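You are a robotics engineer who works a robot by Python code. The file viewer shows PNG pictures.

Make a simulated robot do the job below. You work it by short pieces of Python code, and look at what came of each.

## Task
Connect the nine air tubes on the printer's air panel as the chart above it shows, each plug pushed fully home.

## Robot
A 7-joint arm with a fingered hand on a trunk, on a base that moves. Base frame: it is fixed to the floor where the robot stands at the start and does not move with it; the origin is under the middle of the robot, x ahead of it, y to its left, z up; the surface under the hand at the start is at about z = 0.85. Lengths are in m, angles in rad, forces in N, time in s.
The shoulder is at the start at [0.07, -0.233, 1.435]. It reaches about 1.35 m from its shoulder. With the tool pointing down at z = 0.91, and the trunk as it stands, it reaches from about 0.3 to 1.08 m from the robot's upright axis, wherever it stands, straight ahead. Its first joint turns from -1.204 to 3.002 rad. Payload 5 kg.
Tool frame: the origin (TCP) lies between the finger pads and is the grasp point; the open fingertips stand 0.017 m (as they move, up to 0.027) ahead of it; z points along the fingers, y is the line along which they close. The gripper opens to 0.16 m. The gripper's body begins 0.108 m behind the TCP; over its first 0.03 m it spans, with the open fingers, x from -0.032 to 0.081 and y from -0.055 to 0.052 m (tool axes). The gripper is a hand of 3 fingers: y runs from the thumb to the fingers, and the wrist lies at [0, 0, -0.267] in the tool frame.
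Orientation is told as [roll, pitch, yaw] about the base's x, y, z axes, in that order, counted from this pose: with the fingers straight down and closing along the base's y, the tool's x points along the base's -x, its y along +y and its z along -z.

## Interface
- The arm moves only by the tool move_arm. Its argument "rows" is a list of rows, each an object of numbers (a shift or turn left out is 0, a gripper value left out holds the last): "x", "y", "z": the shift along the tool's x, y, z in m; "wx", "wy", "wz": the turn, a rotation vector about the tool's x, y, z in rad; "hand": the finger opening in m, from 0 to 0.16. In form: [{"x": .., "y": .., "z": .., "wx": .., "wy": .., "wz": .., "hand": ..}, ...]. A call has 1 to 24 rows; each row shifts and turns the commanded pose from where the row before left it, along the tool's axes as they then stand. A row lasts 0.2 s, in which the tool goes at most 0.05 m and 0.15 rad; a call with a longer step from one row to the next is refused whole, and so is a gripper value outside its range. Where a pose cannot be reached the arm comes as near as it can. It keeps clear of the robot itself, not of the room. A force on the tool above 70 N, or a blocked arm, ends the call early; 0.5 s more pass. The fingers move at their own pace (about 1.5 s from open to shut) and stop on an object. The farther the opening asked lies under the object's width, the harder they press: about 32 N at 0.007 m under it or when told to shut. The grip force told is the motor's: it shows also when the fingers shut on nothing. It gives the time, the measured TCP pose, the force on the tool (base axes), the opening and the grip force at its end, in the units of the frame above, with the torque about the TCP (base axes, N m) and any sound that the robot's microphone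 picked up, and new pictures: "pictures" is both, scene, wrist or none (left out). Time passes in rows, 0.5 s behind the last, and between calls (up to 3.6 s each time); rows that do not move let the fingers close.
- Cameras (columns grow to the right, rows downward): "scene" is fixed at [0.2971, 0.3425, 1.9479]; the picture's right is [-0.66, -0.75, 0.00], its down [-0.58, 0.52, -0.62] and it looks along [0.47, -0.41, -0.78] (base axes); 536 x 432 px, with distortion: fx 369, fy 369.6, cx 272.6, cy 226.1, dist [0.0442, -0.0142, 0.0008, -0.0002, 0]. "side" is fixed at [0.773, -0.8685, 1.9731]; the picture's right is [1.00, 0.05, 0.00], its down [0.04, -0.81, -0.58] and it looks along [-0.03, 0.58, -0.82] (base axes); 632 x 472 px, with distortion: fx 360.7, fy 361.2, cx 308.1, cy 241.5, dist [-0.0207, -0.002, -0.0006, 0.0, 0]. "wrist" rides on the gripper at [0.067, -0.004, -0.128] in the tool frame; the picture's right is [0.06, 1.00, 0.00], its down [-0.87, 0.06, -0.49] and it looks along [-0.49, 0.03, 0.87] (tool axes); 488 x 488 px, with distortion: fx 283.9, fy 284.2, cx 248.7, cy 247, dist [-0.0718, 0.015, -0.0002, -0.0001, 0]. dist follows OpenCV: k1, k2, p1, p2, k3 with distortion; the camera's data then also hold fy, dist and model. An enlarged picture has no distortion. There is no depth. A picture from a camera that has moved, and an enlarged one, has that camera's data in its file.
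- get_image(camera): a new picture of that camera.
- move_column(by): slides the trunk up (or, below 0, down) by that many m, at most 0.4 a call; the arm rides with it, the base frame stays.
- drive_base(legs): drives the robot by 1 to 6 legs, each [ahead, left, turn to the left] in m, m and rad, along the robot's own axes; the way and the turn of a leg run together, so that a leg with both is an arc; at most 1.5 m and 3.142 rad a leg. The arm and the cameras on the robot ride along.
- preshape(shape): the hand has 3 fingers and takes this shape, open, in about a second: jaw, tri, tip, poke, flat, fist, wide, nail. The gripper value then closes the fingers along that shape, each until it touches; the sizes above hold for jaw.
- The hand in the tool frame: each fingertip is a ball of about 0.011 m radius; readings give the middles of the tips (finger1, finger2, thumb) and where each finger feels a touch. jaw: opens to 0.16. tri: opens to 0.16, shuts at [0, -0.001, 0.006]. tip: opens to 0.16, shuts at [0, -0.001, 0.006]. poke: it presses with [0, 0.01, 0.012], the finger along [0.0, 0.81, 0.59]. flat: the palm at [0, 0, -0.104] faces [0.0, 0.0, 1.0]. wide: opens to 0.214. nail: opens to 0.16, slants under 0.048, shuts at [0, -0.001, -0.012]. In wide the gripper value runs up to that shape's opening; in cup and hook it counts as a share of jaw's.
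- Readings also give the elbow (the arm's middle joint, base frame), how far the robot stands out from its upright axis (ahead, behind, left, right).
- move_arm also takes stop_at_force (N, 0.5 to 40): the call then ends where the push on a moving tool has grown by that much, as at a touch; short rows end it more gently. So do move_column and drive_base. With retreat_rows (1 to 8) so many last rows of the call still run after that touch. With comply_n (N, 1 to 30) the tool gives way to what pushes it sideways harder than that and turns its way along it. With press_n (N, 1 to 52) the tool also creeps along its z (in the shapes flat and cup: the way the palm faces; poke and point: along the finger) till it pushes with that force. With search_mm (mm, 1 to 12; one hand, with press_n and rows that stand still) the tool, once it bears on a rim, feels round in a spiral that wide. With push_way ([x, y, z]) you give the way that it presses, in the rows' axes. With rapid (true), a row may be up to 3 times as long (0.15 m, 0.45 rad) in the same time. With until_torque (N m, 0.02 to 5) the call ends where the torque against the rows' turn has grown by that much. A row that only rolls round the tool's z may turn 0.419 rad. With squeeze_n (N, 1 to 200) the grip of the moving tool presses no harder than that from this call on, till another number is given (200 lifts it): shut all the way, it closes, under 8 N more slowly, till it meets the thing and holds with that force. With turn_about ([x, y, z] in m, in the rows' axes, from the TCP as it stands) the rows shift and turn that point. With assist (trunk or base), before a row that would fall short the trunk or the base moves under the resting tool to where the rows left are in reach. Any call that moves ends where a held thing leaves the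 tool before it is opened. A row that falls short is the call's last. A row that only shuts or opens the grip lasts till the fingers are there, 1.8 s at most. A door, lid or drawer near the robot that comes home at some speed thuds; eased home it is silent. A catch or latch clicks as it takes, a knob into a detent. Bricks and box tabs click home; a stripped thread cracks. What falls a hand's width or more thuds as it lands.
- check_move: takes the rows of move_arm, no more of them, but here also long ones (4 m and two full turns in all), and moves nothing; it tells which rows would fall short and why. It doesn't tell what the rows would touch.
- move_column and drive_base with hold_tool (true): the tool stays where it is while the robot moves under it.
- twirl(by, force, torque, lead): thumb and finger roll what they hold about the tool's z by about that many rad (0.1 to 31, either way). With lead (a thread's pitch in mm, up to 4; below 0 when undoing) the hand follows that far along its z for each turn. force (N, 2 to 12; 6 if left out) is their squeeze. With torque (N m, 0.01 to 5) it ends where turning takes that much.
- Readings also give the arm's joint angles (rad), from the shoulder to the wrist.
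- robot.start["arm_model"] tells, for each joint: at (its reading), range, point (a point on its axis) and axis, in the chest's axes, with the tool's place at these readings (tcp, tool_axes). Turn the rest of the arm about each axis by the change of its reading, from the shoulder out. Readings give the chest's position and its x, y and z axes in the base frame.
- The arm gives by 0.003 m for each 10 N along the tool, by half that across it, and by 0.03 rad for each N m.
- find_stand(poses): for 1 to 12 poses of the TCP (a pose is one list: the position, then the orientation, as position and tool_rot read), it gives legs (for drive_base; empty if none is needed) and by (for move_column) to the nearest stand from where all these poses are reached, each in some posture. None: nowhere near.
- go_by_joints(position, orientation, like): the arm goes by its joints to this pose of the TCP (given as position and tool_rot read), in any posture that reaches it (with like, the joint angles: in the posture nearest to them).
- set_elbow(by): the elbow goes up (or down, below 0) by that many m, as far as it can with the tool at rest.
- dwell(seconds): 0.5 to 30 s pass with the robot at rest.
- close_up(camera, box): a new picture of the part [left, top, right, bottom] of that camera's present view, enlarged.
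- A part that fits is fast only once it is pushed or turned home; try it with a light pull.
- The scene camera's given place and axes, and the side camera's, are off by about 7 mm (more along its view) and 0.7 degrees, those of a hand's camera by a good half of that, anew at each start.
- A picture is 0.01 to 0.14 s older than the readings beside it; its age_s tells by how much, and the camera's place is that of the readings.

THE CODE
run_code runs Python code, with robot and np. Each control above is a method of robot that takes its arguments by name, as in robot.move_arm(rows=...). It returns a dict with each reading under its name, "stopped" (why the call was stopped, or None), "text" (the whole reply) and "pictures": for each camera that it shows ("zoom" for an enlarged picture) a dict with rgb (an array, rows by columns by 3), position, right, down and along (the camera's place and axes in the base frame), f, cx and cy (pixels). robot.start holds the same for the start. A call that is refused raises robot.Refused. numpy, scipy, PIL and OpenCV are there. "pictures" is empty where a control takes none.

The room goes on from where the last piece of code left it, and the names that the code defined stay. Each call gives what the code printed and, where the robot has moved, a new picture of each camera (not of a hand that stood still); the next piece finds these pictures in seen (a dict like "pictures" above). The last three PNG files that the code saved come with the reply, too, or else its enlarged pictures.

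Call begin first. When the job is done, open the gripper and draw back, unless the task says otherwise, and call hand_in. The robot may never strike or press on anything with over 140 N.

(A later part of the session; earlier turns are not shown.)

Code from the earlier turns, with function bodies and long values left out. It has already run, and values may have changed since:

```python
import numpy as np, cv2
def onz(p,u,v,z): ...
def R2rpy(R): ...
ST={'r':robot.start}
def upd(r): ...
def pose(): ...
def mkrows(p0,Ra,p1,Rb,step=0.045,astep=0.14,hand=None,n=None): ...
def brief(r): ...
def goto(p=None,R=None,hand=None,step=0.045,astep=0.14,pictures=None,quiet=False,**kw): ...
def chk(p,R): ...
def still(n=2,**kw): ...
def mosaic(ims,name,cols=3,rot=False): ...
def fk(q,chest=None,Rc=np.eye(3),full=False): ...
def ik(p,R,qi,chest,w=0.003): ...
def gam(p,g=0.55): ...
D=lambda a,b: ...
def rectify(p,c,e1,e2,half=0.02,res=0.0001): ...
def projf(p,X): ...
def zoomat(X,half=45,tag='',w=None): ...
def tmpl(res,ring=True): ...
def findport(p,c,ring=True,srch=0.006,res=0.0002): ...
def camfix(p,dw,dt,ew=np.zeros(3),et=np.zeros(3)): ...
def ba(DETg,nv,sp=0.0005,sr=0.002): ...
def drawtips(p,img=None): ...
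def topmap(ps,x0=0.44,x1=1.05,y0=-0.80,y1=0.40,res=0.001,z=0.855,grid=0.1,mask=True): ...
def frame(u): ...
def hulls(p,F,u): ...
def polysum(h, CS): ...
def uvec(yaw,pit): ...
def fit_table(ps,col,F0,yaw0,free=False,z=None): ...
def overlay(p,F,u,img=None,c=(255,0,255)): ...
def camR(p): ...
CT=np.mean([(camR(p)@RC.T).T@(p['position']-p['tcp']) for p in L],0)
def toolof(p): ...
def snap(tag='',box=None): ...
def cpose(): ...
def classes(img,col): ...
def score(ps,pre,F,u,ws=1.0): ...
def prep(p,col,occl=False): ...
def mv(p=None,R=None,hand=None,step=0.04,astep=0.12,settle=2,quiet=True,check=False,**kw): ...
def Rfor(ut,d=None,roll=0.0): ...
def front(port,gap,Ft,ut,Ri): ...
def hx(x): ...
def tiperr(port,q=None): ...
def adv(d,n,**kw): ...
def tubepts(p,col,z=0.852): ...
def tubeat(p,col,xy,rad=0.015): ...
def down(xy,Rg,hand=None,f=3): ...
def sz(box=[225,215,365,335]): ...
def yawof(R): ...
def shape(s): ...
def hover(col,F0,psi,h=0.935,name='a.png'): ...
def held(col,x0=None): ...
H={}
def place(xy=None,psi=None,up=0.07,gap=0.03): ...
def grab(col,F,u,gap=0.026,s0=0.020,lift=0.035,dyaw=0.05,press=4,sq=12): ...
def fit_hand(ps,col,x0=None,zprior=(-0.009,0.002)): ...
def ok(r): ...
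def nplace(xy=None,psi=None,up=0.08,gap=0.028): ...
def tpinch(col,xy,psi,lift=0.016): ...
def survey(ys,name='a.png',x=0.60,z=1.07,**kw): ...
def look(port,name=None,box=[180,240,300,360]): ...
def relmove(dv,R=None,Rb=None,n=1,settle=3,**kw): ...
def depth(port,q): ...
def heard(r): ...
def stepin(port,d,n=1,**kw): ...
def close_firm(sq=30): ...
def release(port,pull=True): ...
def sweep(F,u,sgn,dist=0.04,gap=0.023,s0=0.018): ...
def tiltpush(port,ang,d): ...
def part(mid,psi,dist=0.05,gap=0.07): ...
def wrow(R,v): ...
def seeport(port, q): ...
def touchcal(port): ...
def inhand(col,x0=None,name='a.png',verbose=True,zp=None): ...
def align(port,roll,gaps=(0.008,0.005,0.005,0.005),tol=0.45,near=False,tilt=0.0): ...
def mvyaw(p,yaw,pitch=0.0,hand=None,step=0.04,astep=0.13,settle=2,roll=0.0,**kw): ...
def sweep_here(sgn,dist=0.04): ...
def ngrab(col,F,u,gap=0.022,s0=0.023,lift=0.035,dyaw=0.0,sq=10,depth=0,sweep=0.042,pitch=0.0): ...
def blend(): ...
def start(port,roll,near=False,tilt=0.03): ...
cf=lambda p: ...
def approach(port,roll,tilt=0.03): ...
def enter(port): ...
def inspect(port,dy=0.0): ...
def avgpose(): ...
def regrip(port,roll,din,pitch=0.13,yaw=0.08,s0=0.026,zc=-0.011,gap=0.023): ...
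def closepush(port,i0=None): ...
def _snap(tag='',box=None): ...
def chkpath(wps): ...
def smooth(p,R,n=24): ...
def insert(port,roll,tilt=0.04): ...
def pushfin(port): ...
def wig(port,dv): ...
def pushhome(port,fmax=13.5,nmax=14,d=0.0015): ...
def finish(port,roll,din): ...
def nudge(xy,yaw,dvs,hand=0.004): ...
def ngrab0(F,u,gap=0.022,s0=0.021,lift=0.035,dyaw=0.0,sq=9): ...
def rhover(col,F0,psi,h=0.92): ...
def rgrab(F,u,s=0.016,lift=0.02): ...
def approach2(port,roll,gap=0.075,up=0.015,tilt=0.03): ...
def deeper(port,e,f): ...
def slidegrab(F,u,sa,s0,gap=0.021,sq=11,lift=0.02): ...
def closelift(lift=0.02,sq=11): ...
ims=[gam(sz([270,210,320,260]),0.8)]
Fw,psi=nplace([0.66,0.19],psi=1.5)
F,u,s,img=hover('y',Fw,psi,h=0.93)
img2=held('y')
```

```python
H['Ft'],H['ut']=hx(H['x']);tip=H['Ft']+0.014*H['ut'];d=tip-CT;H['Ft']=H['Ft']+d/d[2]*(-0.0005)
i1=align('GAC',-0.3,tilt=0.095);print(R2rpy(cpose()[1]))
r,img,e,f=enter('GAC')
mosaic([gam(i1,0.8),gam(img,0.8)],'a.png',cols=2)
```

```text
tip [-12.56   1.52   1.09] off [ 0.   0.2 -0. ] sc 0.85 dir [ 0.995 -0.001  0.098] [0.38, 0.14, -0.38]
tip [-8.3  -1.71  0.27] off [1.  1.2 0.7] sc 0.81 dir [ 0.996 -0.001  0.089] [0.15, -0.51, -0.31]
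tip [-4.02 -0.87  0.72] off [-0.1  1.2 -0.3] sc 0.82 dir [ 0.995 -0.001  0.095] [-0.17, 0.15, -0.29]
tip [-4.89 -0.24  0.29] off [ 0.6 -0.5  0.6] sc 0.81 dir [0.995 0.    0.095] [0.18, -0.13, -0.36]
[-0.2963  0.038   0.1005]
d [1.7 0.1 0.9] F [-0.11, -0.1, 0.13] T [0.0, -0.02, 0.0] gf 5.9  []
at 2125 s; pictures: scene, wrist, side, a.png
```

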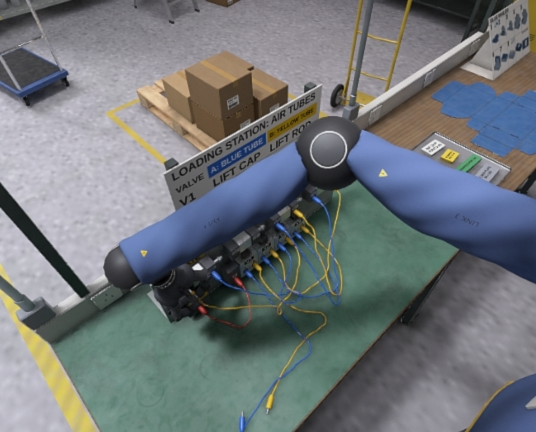

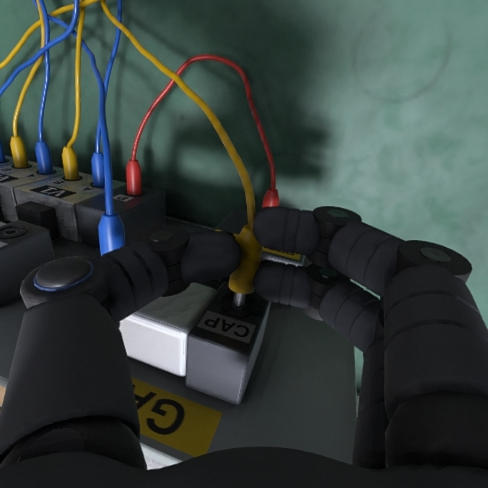

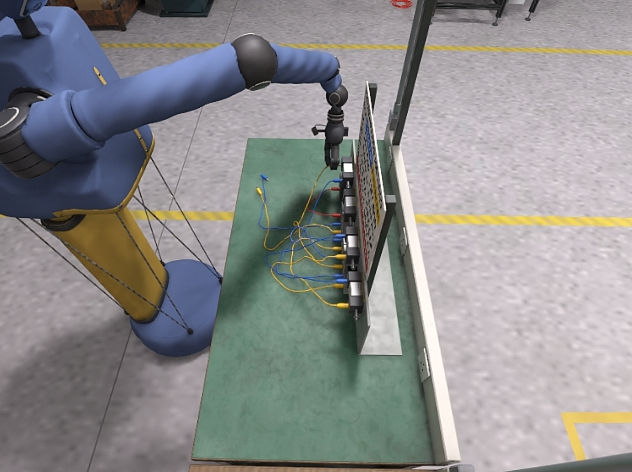

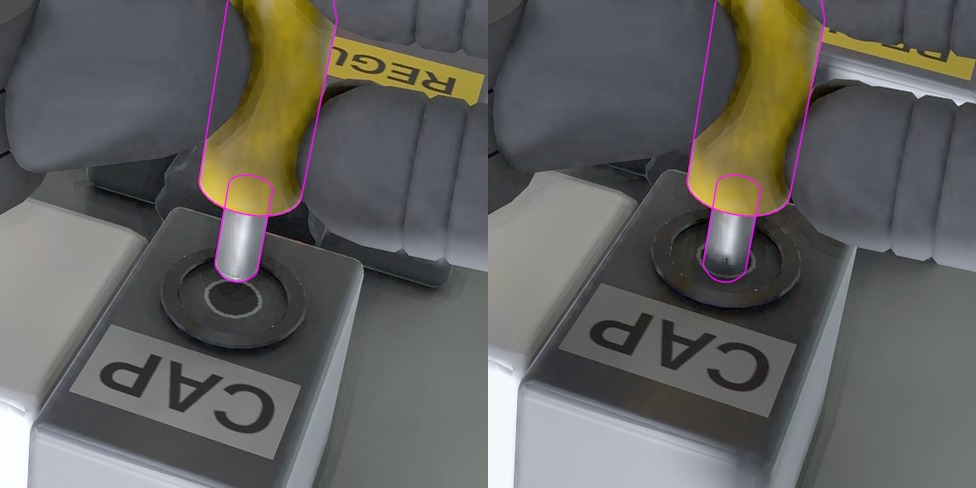

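```python
ims=[]
for dv in [[0.0018,0,0.0005],[0.0018,0,0.001],[0.0016,0,0.0008],[0.0015,0,0.0004],[0.0012,0,0.0003]]:
    sn,img=wig('GAC',dv);ims.append(gam(img,0.8));e=depth('GAC',snap('e'))
    if -ST['r']['mean force'][0]>6 or e[0]>7.2: break
mosaic(ims[-3:],'a.png',cols=3)
```

```text
wig [ 2.8 -1.2 -0.2] [-0.85, 0.28, -1.04] [0.0, 0.02, 0.0] 6.2 []
wig [ 2.9 -1.7  2. ] [-2.6, -0.27, -0.76] [-0.03, -0.01, 0.02] 9.2 []
wig [5.3 0.3 1.7] [-4.52, -0.09, -0.52] [-0.01, -0.04, 0.01] 9.4 []
wig [6.4 0.3 4.2] [-2.75, 0.47, -0.64] [-0.01, 0.0, 0.01] 9.1 []
wig [7.5 0.3 2.7] [-2.99, 0.34, -1.09] [0.02, -0.01, 0.03] 8.7 []
at 2129 s; pictures: scene, wrist, side, a.png
```

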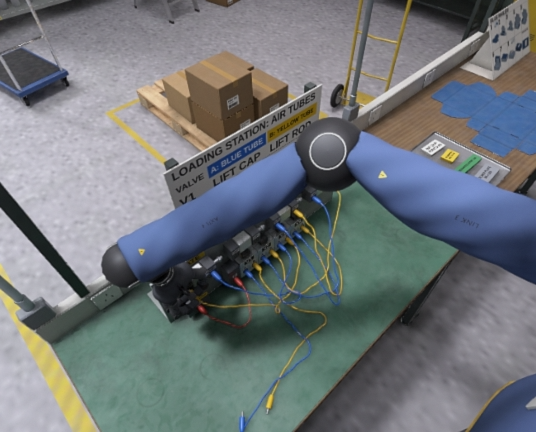

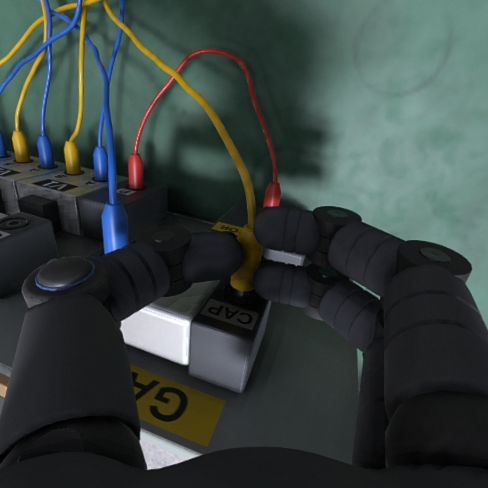

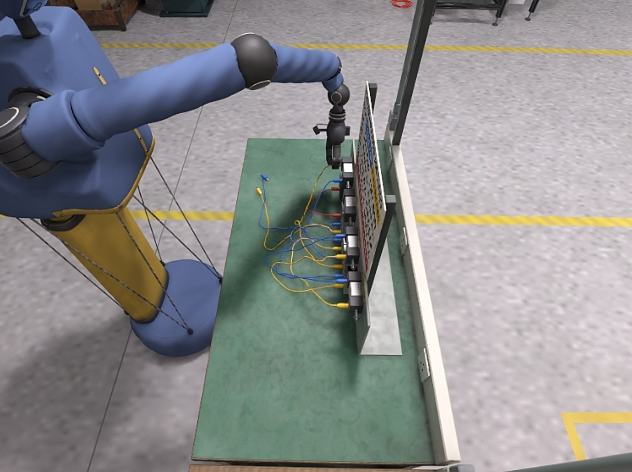

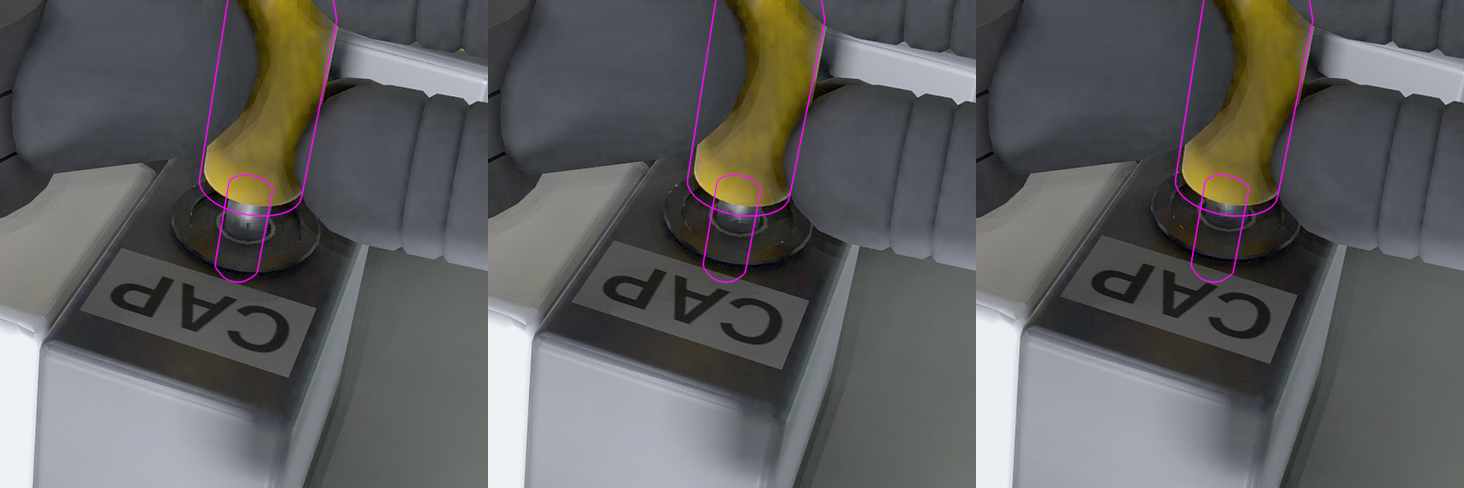

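```python
sn=finish('GAC',-0.3,0.008)
```

```text
regrip pose [8.5 0.  1. ] [0.4, -0.15, -0.19] None
closed [-0.29, 0.58, 0.14] [0.01, -0.05, 0.0] 5.0 [[0.0149, 0.0089, -0.0119], [-0.0154, 0.0117, -0.0105], [0.0, -0.0164, -0.0133]] [[0.0102, 0.0032, -0.0076], [-0.0144, 0.0041, -0.0078], [0.0001, -0.0078, -0.0078]]
regrip pose [ 8.4  1.1 -0.6] [0.21, -0.13, -0.08] None
closed [-0.29, 0.18, 0.31] [-0.02, -0.02, 0.01] 18.8 [[0.0151, 0.0086, -0.0118], [-0.0147, 0.0124, -0.0116], [-0.0002, -0.0167, -0.0142]] [[0.0095, 0.0022, -0.0103], [-0.0148, 0.0038, -0.0116], [-0.0009, -0.0091, -0.0111]]
d [8.4 1.1 1.2] F [-5.   0.2  0.6] T [-0.03, -0.07, 0.03] gf 26.1  []
d [8.7 1.2 0.9] F [-8.6 -0.2  0.9] T [-0.02, -0.08, 0.03] gf 25.5  []
d [10.   1.5  0.9] F [-11.3   0.2   0.1] T [0.01, -0.1, 0.04] gf 25.9  []
d [12.   0.8  1.5] F [-12.8   0.9   0.4] T [0.01, -0.11, 0.05] gf 26.1  []
d [14.9  1.6  2. ] F [-10.5   0.5  -0.9] T [-0.01, -0.03, 0.01] gf 26.3  []
d [14.7  1.   2.5] F [-9.8  0.7 -0.6] T [0.0, -0.06, 0.04] gf 25.8  ['heard: snap']
d [16.7  1.1  2.2] F [-16.    0.7   0.4] T [-0.01, -0.13, 0.05] gf 26.3  []
snapped True
d [15.8  1.6  3. ] F [0.18, 2.73, -0.03] T [-0.01, 0.04, 0.08] gf 25.9  []
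d [15.5  1.4  3.3] F [6.71, 3.27, -1.1] T [-0.03, 0.15, 0.09] gf 26.3  []
at 2156 s; pictures: scene, wrist, side, a.png
```

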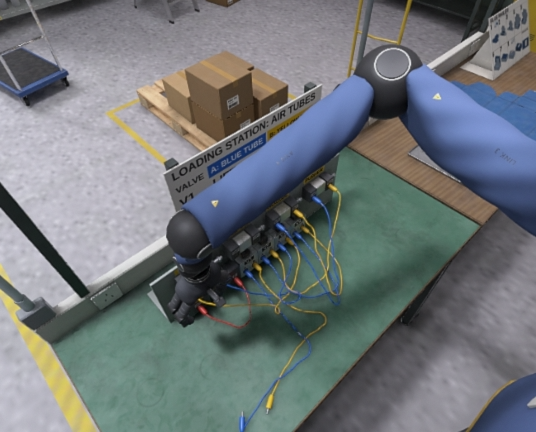

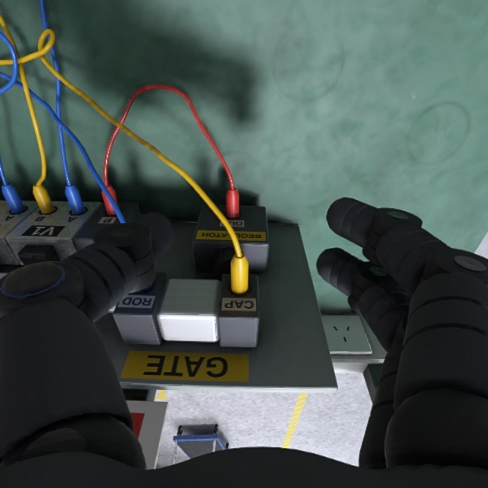

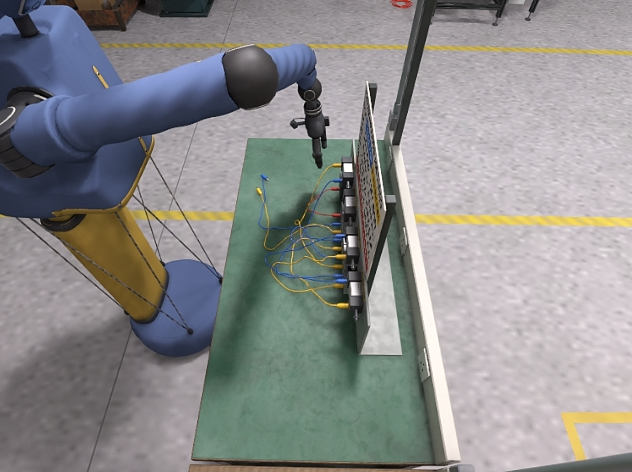

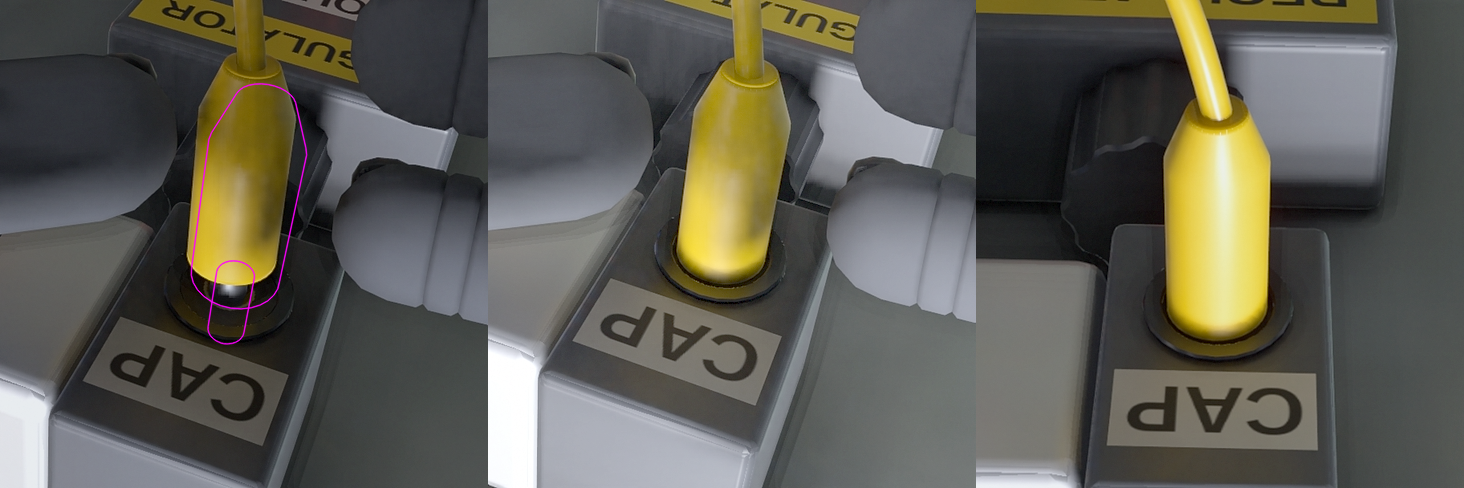

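```python
ok(mvyaw([0.70,0.19,1.13],0,pitch=0.0,hand=0.16,settle=0))
ms=survey([0.2,-0.03],'b.png',y0=-0.35,y1=0.48,z=1.10,x=0.56)
```

```text
at 2161 s; pictures: scene, wrist, side, b.png
```

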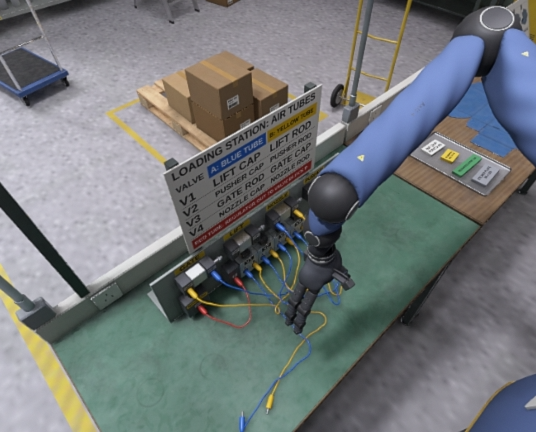

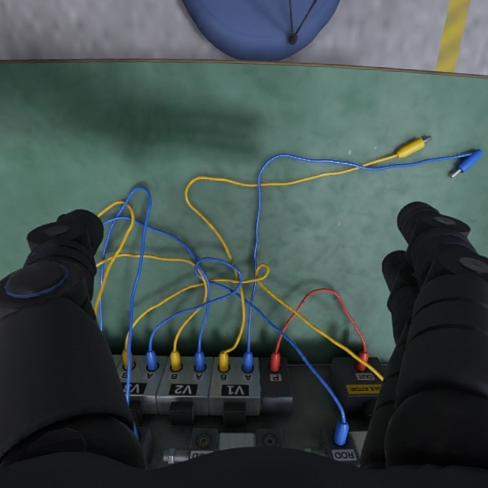

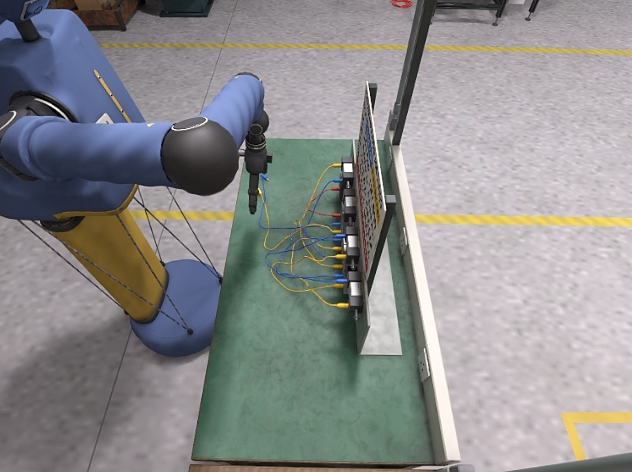

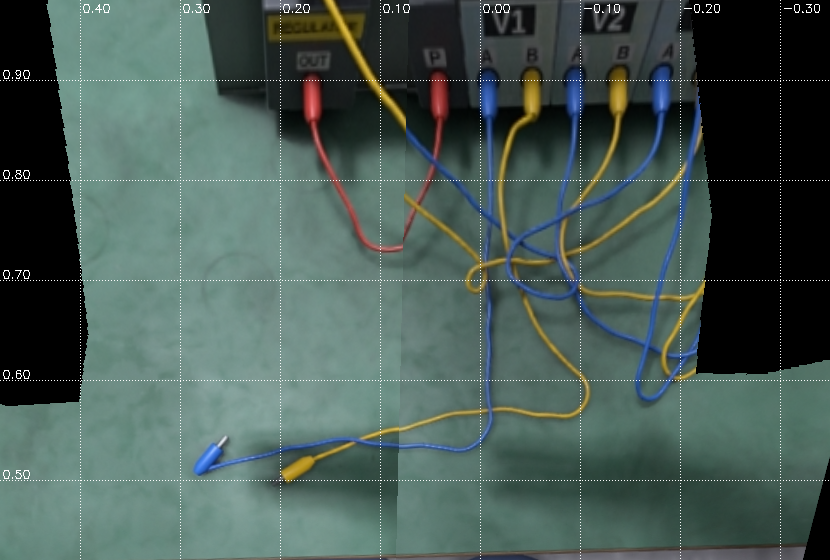

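```python
F,u,s,img=hover('b',[0.533,0.262],-0.75,h=0.92)
if s>250:
    psi=np.arctan2(u[1],u[0]);T=F-0.034*u;yaw=psi+0.6
    pts=[T+rr*uvec(psi+a,0) for a,rr in [(-0.34,0.046),(0.1,0.041),(0.5,0.039),(0.9,0.039),(1.3,0.039)]]
    c=pts[0]+0.0415*uvec(yaw+np.pi/2,0)
    im=nudge(c,yaw,[(b-a)[:2] for a,b in zip(pts[:-1],pts[1:])],hand=0.06)
    mosaic([img,im['rgb']],'a.png',cols=2)
```

```text
plug [0.5321 0.2644 0.8565] psi -0.690 score 389
down [0.5322 0.2862 0.8602] [1.0, 0.7, 2.2] [None, None, [0.002, -0.0421, 0.0104]]
[0.542  0.3031 0.8608] [-0.4, 0.3, 0.3] None
[0.5476 0.3183 0.8583] [-0.1, -0.4, 1.6] None
[0.5462 0.3283 0.8603] [0.2, -0.2, 1.2] stopped in row 4: the force on the tool changed by as much as was asked; the commanded pose now lies on the row's line, as far along as the tool got
[0.5415 0.3431 0.86  ] [0.3, 0.4, 0.5] None
at 2177 s; pictures: scene, wrist, side, a.png
```

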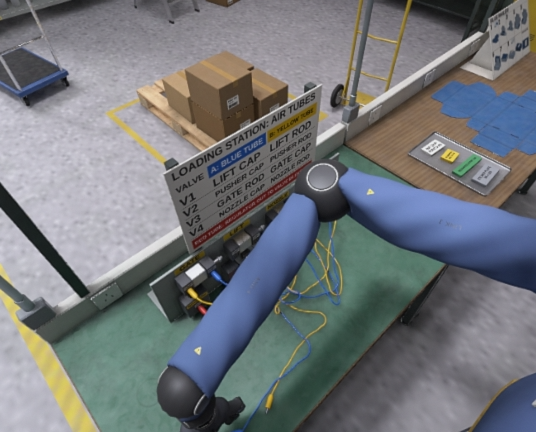

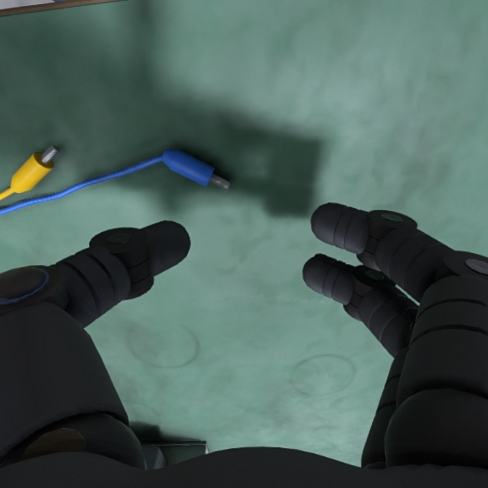

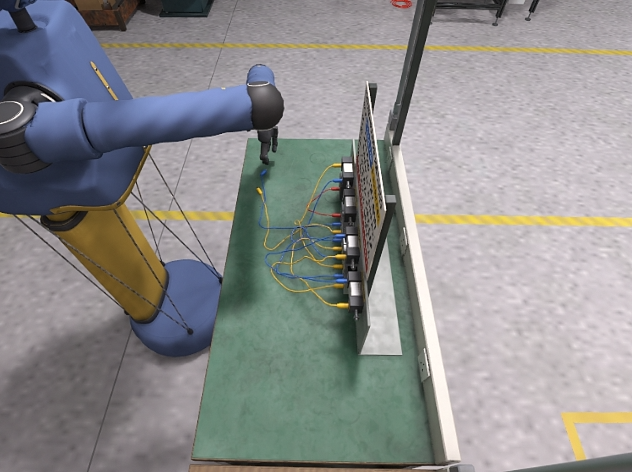

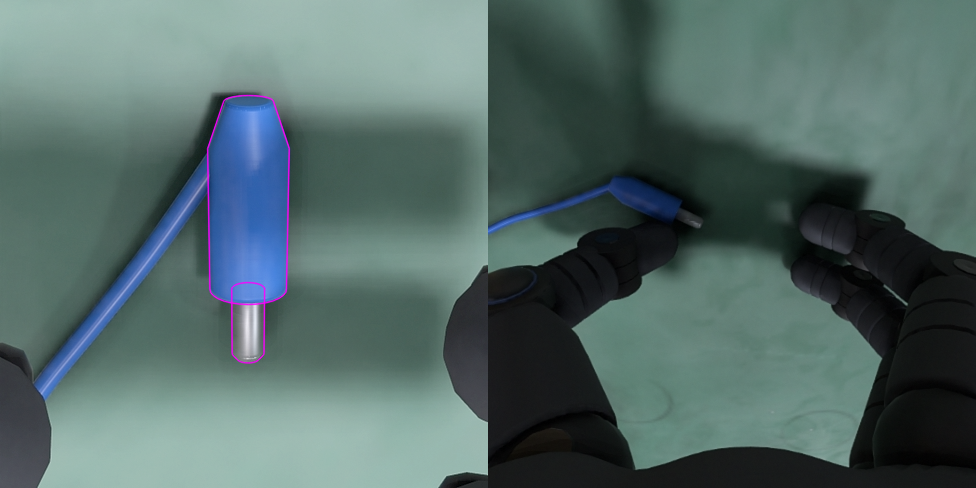

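```python
w=seen['wrist'];F0=onz(w,210,177,0.8565);F1=onz(w,164,158,0.8565);psi=np.arctan2(*(F0-F1)[1::-1]);print(F0,psi)
F,u,s,img=hover('b',F0,psi,h=0.92)
if s>250:
    ngrab0(F,u,s0=0.018,sq=10,lift=0.03);i2=held('b')
    ok(mvyaw([0.60,0.33,0.90],1.2,step=0.015,settle=0))
    ok(mvyaw([0.68,0.385,0.90],1.25,step=0.015,settle=0))
    FA,psiA=nplace([0.68,0.365],psi=1.4)
    ms=survey([0.2,-0.03],'b.png',y0=-0.35,y1=0.48,z=1.10,x=0.56)
```

```text
[0.5263 0.3115 0.8565] 1.1250486931079675
plug [0.5219 0.3124 0.8565] psi 1.053 score 361
down [0.5126 0.2962 0.8477] [-0.0008 -0.0003] [0.8, 0.8, 3.2] [[0.0119, 0.0193, -0.001], [-0.0183, 0.0179, -0.0017], [-0.0002, -0.0233, -0.0026]]
gf 10.0 tips [[0.0151, 0.013, -0.0125], [-0.015, 0.0132, -0.0123], [0.0004, -0.0154, -0.013]] touch [[0.0135, 0.0044, -0.0097], [-0.0137, 0.0052, -0.0094], [-0.0015, -0.007, -0.009]] None
inhand F [-0.0196 -0.0015 -0.0075] yaw 0.085 pitch -0.007 tip [-0.0335 -0.0027 -0.0076] score 589 touchz [-0.0097, -0.0094, -0.009]
placed [0.6832 0.3659 0.8476] [0.688  0.3849 0.8552] 1.3147587961739846
at 2207 s; pictures: scene, wrist, side, a.png, b.png
```

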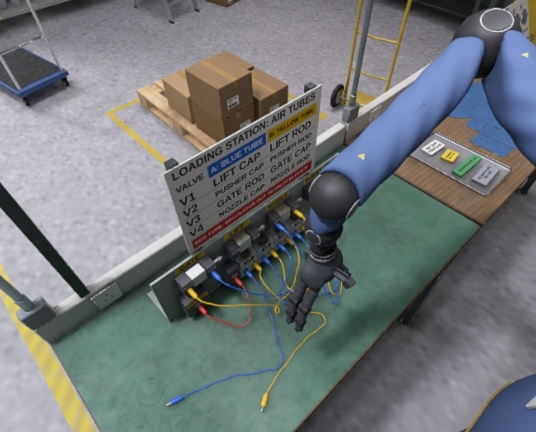

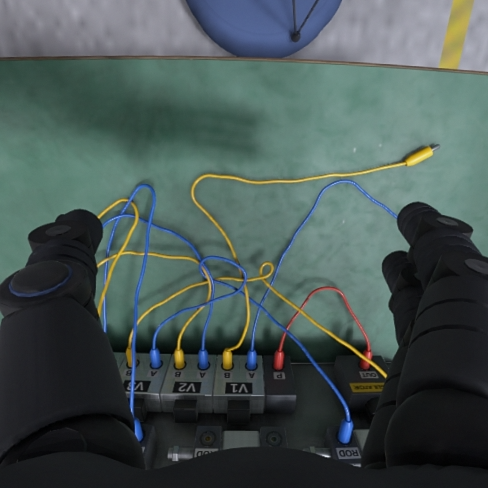

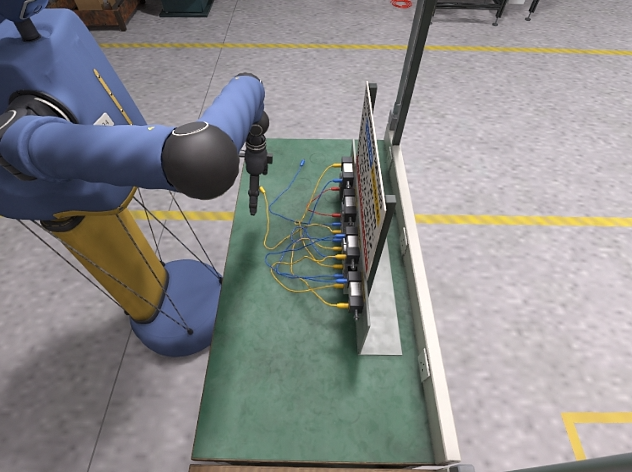

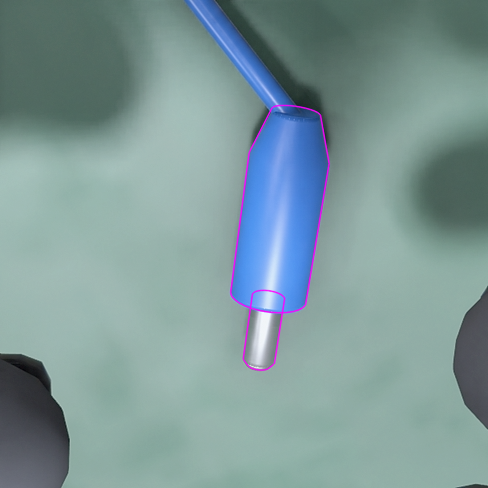

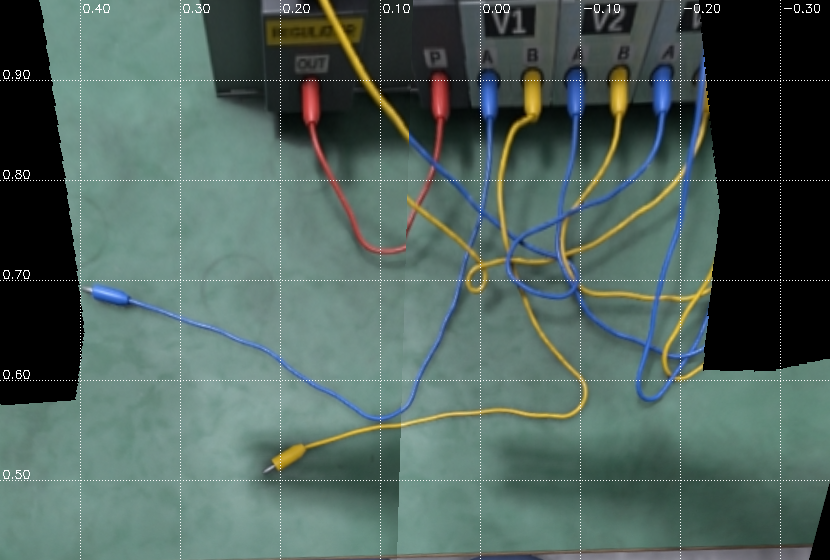

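```python
F,u,s,img=hover('y',[0.515,0.205],2.1,h=0.92)
if s>250:
    ngrab0(F,u,s0=0.0225,sq=9);img2=held('y')
    if -0.0255<H['Ft'][0]<-0.0198 and abs(H['x'][4])<5:
        ok(mvyaw([0.54,0.13,1.02],1.6,step=0.02,astep=0.08,settle=0))
        ok(mvyaw([0.59,0.0,1.08],0.7,step=0.02,astep=0.08,settle=0))
        ok(mvyaw([0.66,-0.06,1.06],0.15,step=0.02,astep=0.08,settle=0))
        img3=approach('LIR',-0.3)
        mosaic([img,img2,img3],'a.png')
    else: mosaic([img,img2],'a.png',cols=2)
```

```text
plug [0.5153 0.2061 0.8565] psi 2.141 score 324
down [0.5311 0.1869 0.8491] [ 0.0032 -0.0005] [-0.1, -0.9, 3.6] [[0.0156, 0.0174, -0.0008], [-0.0138, 0.0185, -0.0009], [-0.0003, -0.023, -0.0015]]
  again [0.5286 0.1878 0.8486] [0.0007 0.0004]
gf 6.0 tips [[0.0149, 0.0118, -0.0119], [-0.0146, 0.0112, -0.0124], [-0.0002, -0.017, -0.0126]] touch [[0.0104, 0.0053, -0.0102], [-0.0144, 0.0042, -0.0105], [-0.0018, -0.0082, -0.0102]] None
inhand F [-0.0225 -0.0042 -0.0074] yaw 0.176 pitch 0.007 tip [-0.0363 -0.0067 -0.0073] score 601 touchz [-0.0102, -0.0105, -0.0102]
[1.895, 0.202, -2.176, 1.948, -1.272, 0.094, 1.452] [0.6018, -0.3136, 1.5913]
inhand F [-0.0215 -0.0042 -0.0081] yaw 0.192 pitch -0.006 tip [-0.0352 -0.0069 -0.0082] score 575 touchz [-0.0084, -0.0096, -0.0089]
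blend dz -0.1
at 2233 s; pictures: scene, wrist, side, a.png
```

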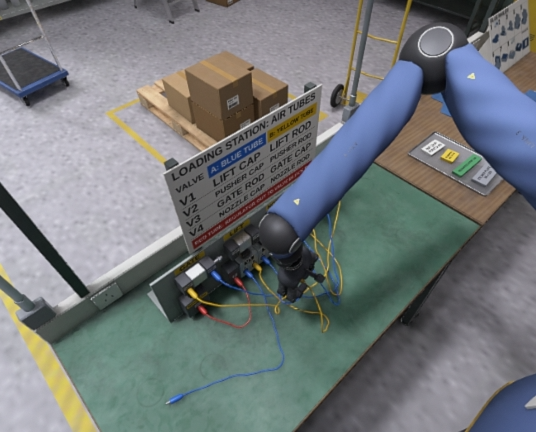

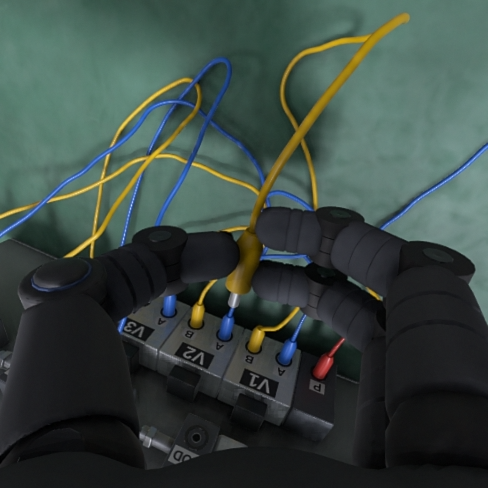

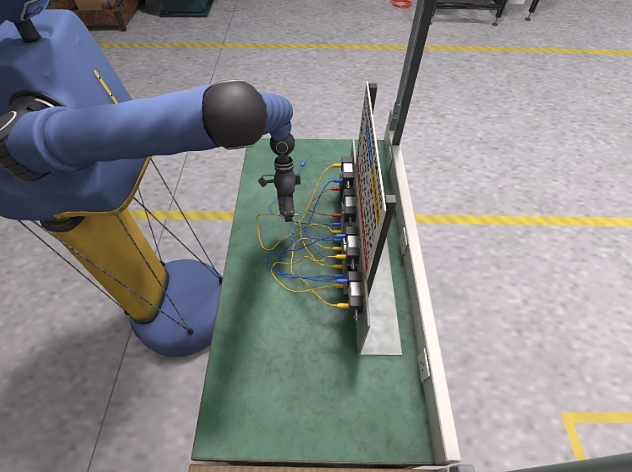

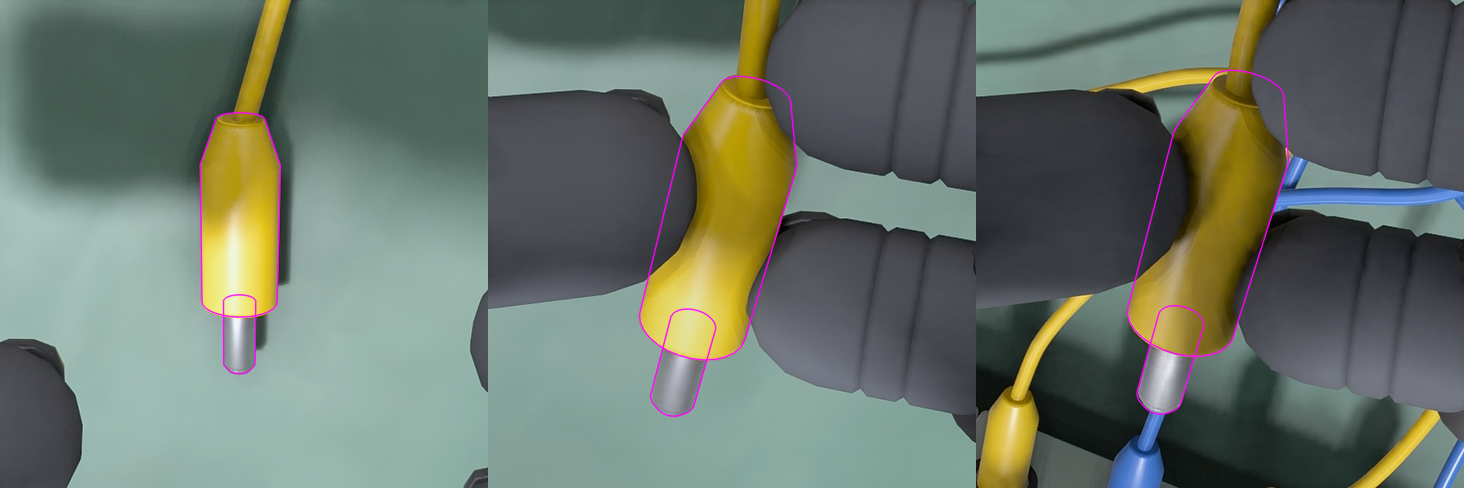

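```python
insert('LIR',-0.12,tilt=0.04)
```

```text
tip [-13.77  -0.55   0.82] off [-0.   0.4  0. ] sc 0.79 dir [ 0.999 -0.     0.036] [-0.08, 0.07, -0.1]
tip [-7.39  0.67 -0.32] off [ 0.3 -1.   0.3] sc 0.75 dir [0.999 0.001 0.042] [0.06, 0.04, -0.26]
tip [-6.11  0.5   0.06] off [ 0.  -1.2 -0. ] sc 0.75 dir [0.999 0.001 0.042] [-0.22, 0.25, 0.03]
d [2.6 0.4 1.3] F [-2.99, 0.21, -0.37] T [0.0, -0.04, -0.05] gf 9.2  []
deeper [3.7 0.2 1.6] [-4.28, 0.5, -0.47] [0.03, -0.05, 0.0] 8.8
deeper [8.6 0.4 0.9] [-3.5, -0.39, -0.35] [-0.02, -0.02, 0.01] 8.0
regrip pose [9.2 0.6 0.1] [0.3, -0.08, 0.0] None
closed [-0.2, 0.39, -0.02] [0.02, 0.01, 0.03] 18.3 [[0.0157, 0.0095, -0.0123], [-0.0147, 0.0142, -0.0117], [0.0007, -0.0164, -0.0135]] [[0.0079, 0.0046, -0.0121], [-0.0149, 0.0058, -0.0115], [-0.0018, -0.0067, -0.0137]]
d [9.7 0.7 0.7] F [-4.7  0.7  0.1] T [0.0, -0.06, 0.08] gf 26.0  []
d [10.5 -0.4 -0. ] F [-7.5  1.5  0.3] T [-0.02, -0.09, 0.1] gf 26.3  []
d [10.4 -0.4 -1.1] F [-9.9  1.5  0. ] T [0.01, -0.12, 0.02] gf 26.2  []
d [12.6  0.7 -2. ] F [-9.   0.8  0.2] T [-0.01, -0.07, 0.07] gf 26.0  []
d [14.8  0.1 -0.8] F [-9.   0.   0.2] T [-0.01, -0.11, -0.01] gf 26.5  ['heard: snap']
d [15.3  0.2 -0.8] F [-11.8  -0.7  -0.1] T [0.03, -0.18, 0.07] gf 26.0  []
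d [15.6  1.3 -0.8] F [-17.   -1.6   0.5] T [0.06, -0.19, 0.06] gf 25.6  []
snapped True
d [15.1  0.9 -0.9] F [-4.75, 0.69, 0.16] T [0.01, -0.04, 0.11] gf 25.9  []
d [15.2  0.9 -1.2] F [0.39, 0.18, -0.35] T [-0.03, 0.05, 0.06] gf 26.2  []
d [14.9  0.8 -1.1] F [7.2, 1.95, -1.1] T [-0.02, 0.11, 0.06] gf 26.5  []
at 2265 s; pictures: scene, wrist, side, b.png, a.png
```

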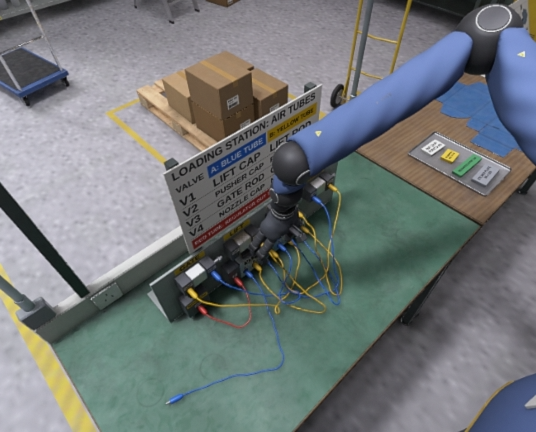

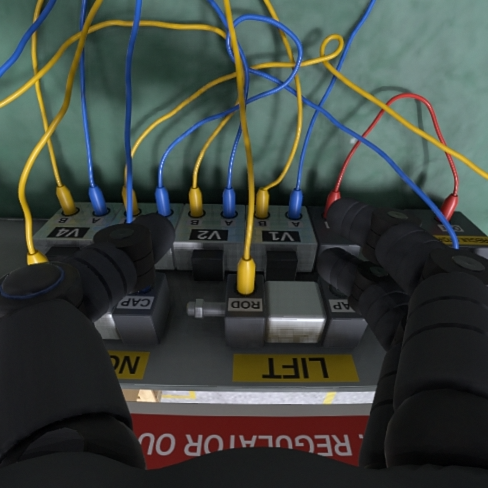

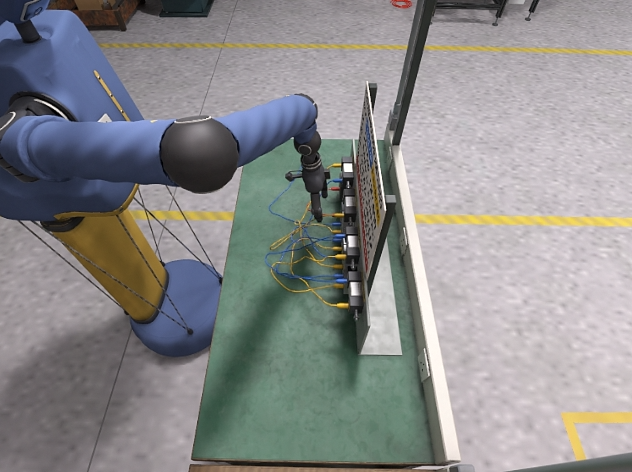

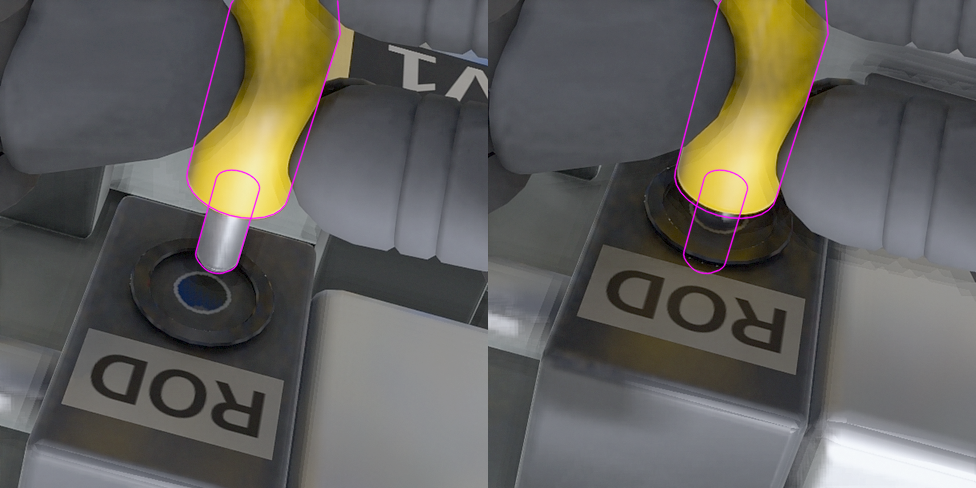

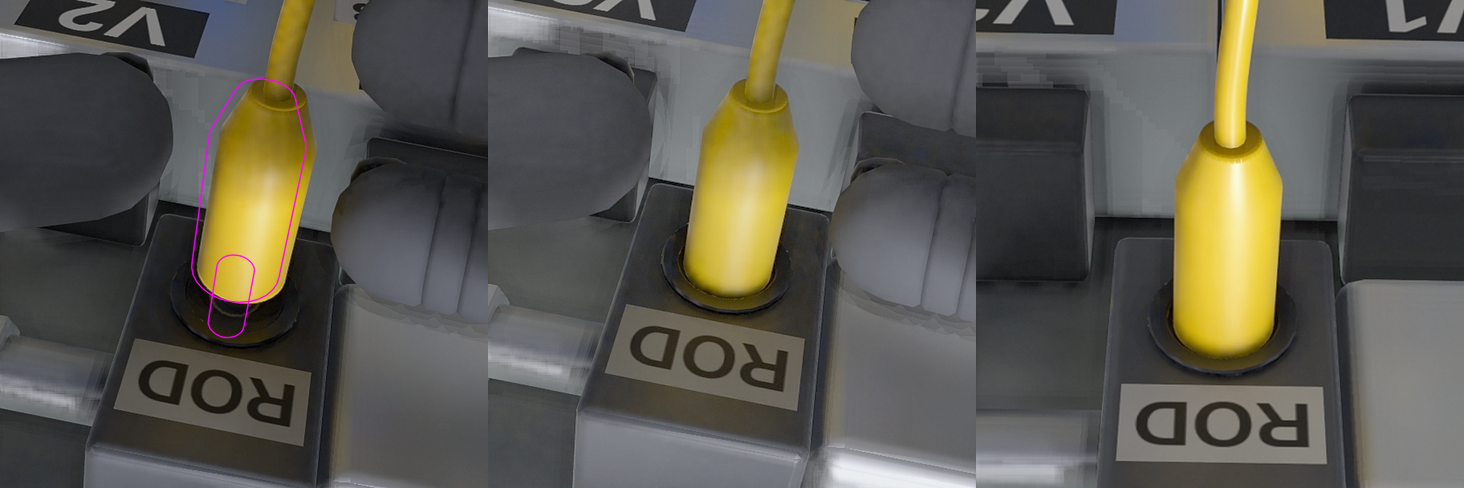

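```python
ok(mvyaw([0.70,-0.05,1.13],0,pitch=0.0,hand=0.045,settle=0))
ok(mvyaw([0.66,0.34,1.08],0.9,hand=0.045,settle=0))
F,u,s,img=hover('b',[0.689,0.385],1.35,h=0.92)
if s>250:
    ngrab0(F,u,s0=0.0225,sq=9);img2=held('b')
    if -0.0255<H['Ft'][0]<-0.0198 and abs(H['x'][4])<5:
        ok(mvyaw([0.63,0.29,1.03],1.1,step=0.02,astep=0.08,settle=0))
        ok(mvyaw([0.60,0.13,1.11],0.6,step=0.02,astep=0.08,settle=0))
        ok(mvyaw([0.66,0.03,1.06],0.15,step=0.02,astep=0.08,settle=0))
        img3=approach('LIC',-0.08)
        mosaic([img,img2,img3],'a.png')
    else: mosaic([img,img2],'a.png',cols=2)
```

```text
plug [0.6902 0.3833 0.8565] psi 1.307 score 336
down [0.6855 0.3629 0.8481] [0.0007 0.0015] [0.6, 0.3, 3.1] [[0.0171, 0.0186, -0.0022], [-0.0138, 0.0194, -0.0003], [0.0002, -0.0226, -0.001]]
  again [0.6838 0.3631 0.8487] [-0.001   0.0017]
  again [0.6855 0.3588 0.8486] [ 0.0006 -0.0026]
gf 8.3 tips [[0.0147, 0.0107, -0.0119], [-0.0147, 0.0132, -0.0121], [-0.0004, -0.0158, -0.0127]] touch [[0.009, 0.004, -0.01], [-0.0136, 0.0047, -0.0092], [-0.0004, -0.0069, -0.0093]] None
inhand F [-0.0243 -0.0027 -0.0068] yaw 0.123 pitch 0.017 tip [-0.0382 -0.0044 -0.0066] score 555 touchz [-0.01, -0.0092, -0.0093]
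[1.81, 0.258, -2.023, 1.955, -1.211, 0.023, 1.508] [0.6096, -0.3436, 1.5492]
inhand F [-0.0225 -0.0027 -0.009 ] yaw 0.140 pitch 0.013 tip [-0.0364 -0.0047 -0.0088] score 567 touchz [-0.0103, -0.0108, -0.0103]
blend dz -0.6
at 2295 s; pictures: scene, wrist, side, a.png
```

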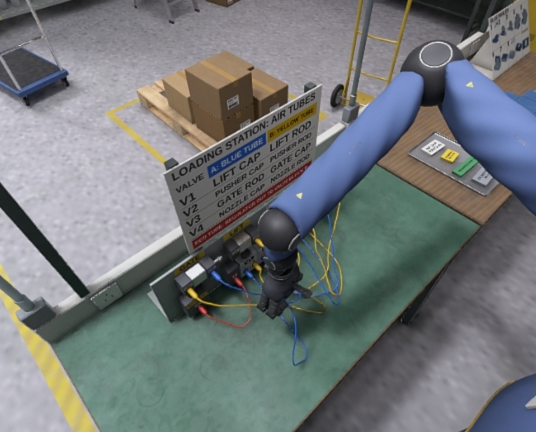

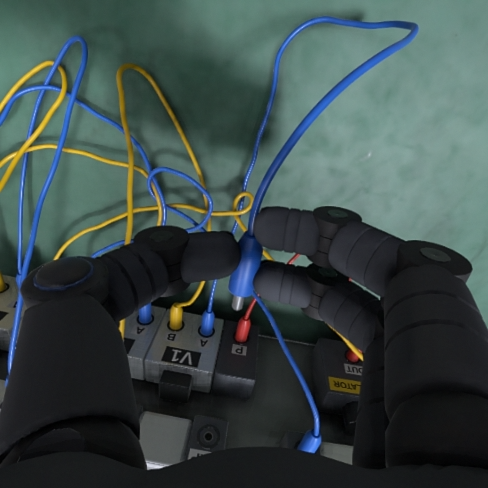

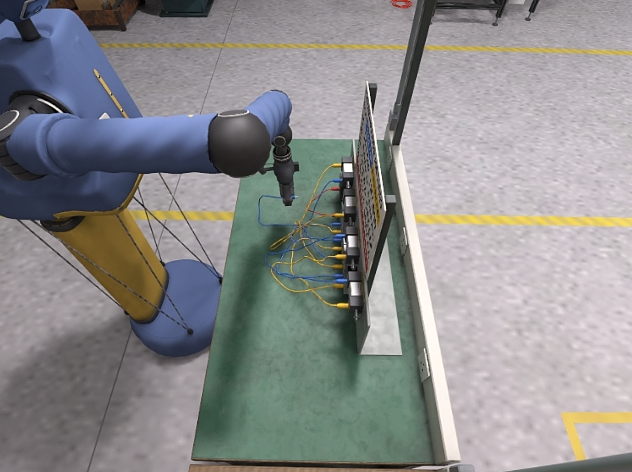

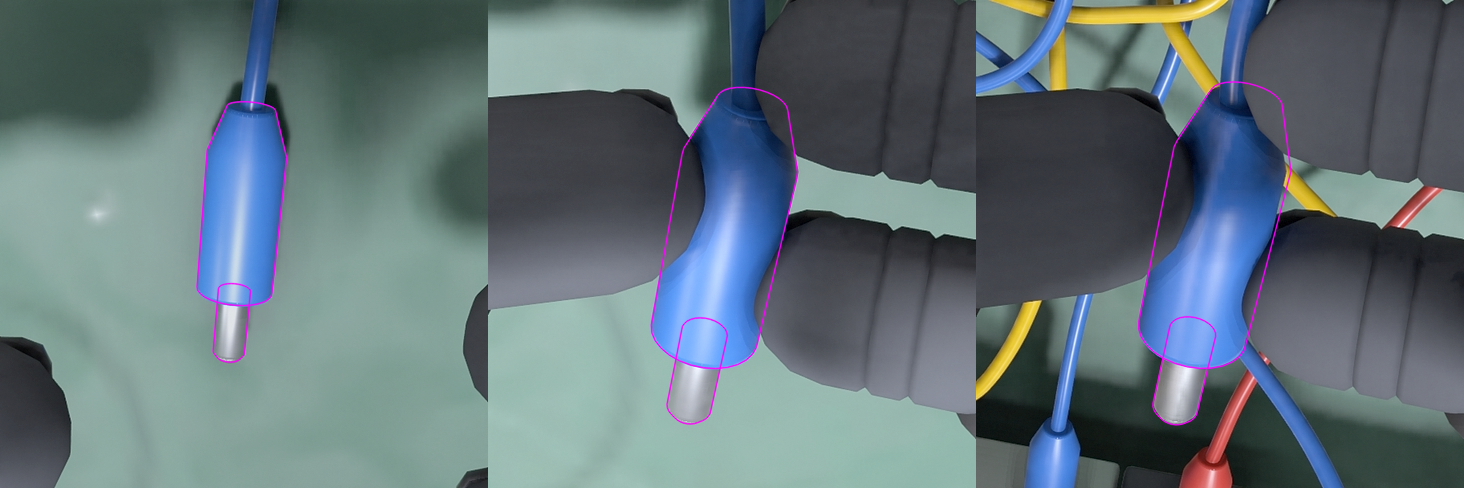

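```python
insert('LIC',-0.08,tilt=0.03)
```

```text
tip [-11.37   2.61  -0.77] off [0.3 0.4 0.3] sc 0.83 dir [1.    0.002 0.03 ] [0.49, 0.11, 0.04]
tip [-8.46 -0.49  0.19] off [-0.4 -0.6 -0.4] sc 0.80 dir [ 1.    -0.006  0.031] [-0.19, -0.15, -0.43]
d [ 2.6 -0.7  2.2] F [-2.7, 1.04, -0.07] T [-0.02, -0.06, 0.01] gf 8.9  []
deeper [3.6 0.7 1.5] [-3.94, -0.25, -0.11] [0.01, 0.0, 0.0] 8.9
deeper [4.2 0.5 2.5] [-3.35, -0.19, -0.43] [0.02, -0.01, -0.01] 9.4
deeper [7.4 0.2 1.4] [-6.73, -0.97, -0.09] [0.04, -0.07, -0.02] 9.1
regrip pose [ 7.6  1.3 -1.2] [0.31, -0.3, -0.27] None
closed [-0.59, 0.14, 0.05] [-0.01, -0.01, -0.04] 18.7 [[0.0155, 0.0063, -0.011], [-0.015, 0.0134, -0.0125], [-0.0002, -0.0157, -0.0145]] [[0.0065, 0.0034, -0.0108], [-0.0141, 0.0047, -0.0112], [-0.0013, -0.0079, -0.0104]]
d [7.4 1.3 1.2] F [-5.2  0.3  0.4] T [0.0, -0.12, 0.02] gf 26.1  []
d [6.8 1.2 0. ] F [-8.3 -0.6  1.1] T [0.02, -0.13, -0.02] gf 25.8  []
d [8.7 1.  0.2] F [-10.    0.4   0.3] T [0.01, -0.12, 0.01] gf 25.8  []
d [12.1  1.3  2.6] F [-8.6  0.3  0.4] T [-0.04, -0.1, 0.03] gf 25.8  []
d [13.6  0.9  1.4] F [-9.4  0.1  0.6] T [-0.01, -0.13, 0.02] gf 26.2  ['heard: snap']
d [14.2  1.5  2.4] F [-12.6  -0.9   0.7] T [0.03, -0.14, 0.03] gf 26.1  []
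d [14.4  1.6  2.3] F [-17.9  -2.2   1.4] T [0.07, -0.22, 0.03] gf 25.8  []
snapped True
d [14.   1.3  2.2] F [-4.51, 0.36, 1.27] T [0.03, -0.06, 0.08] gf 26.3  []
d [13.8  1.4  2.3] F [0.16, -0.26, 1.57] T [0.0, -0.01, 0.02] gf 26.1  []
d [13.8  1.2  2. ] F [5.24, 0.12, 0.19] T [0.01, 0.07, 0.04] gf 25.9  []
at 2329 s; pictures: scene, wrist, side, b.png, a.png
```

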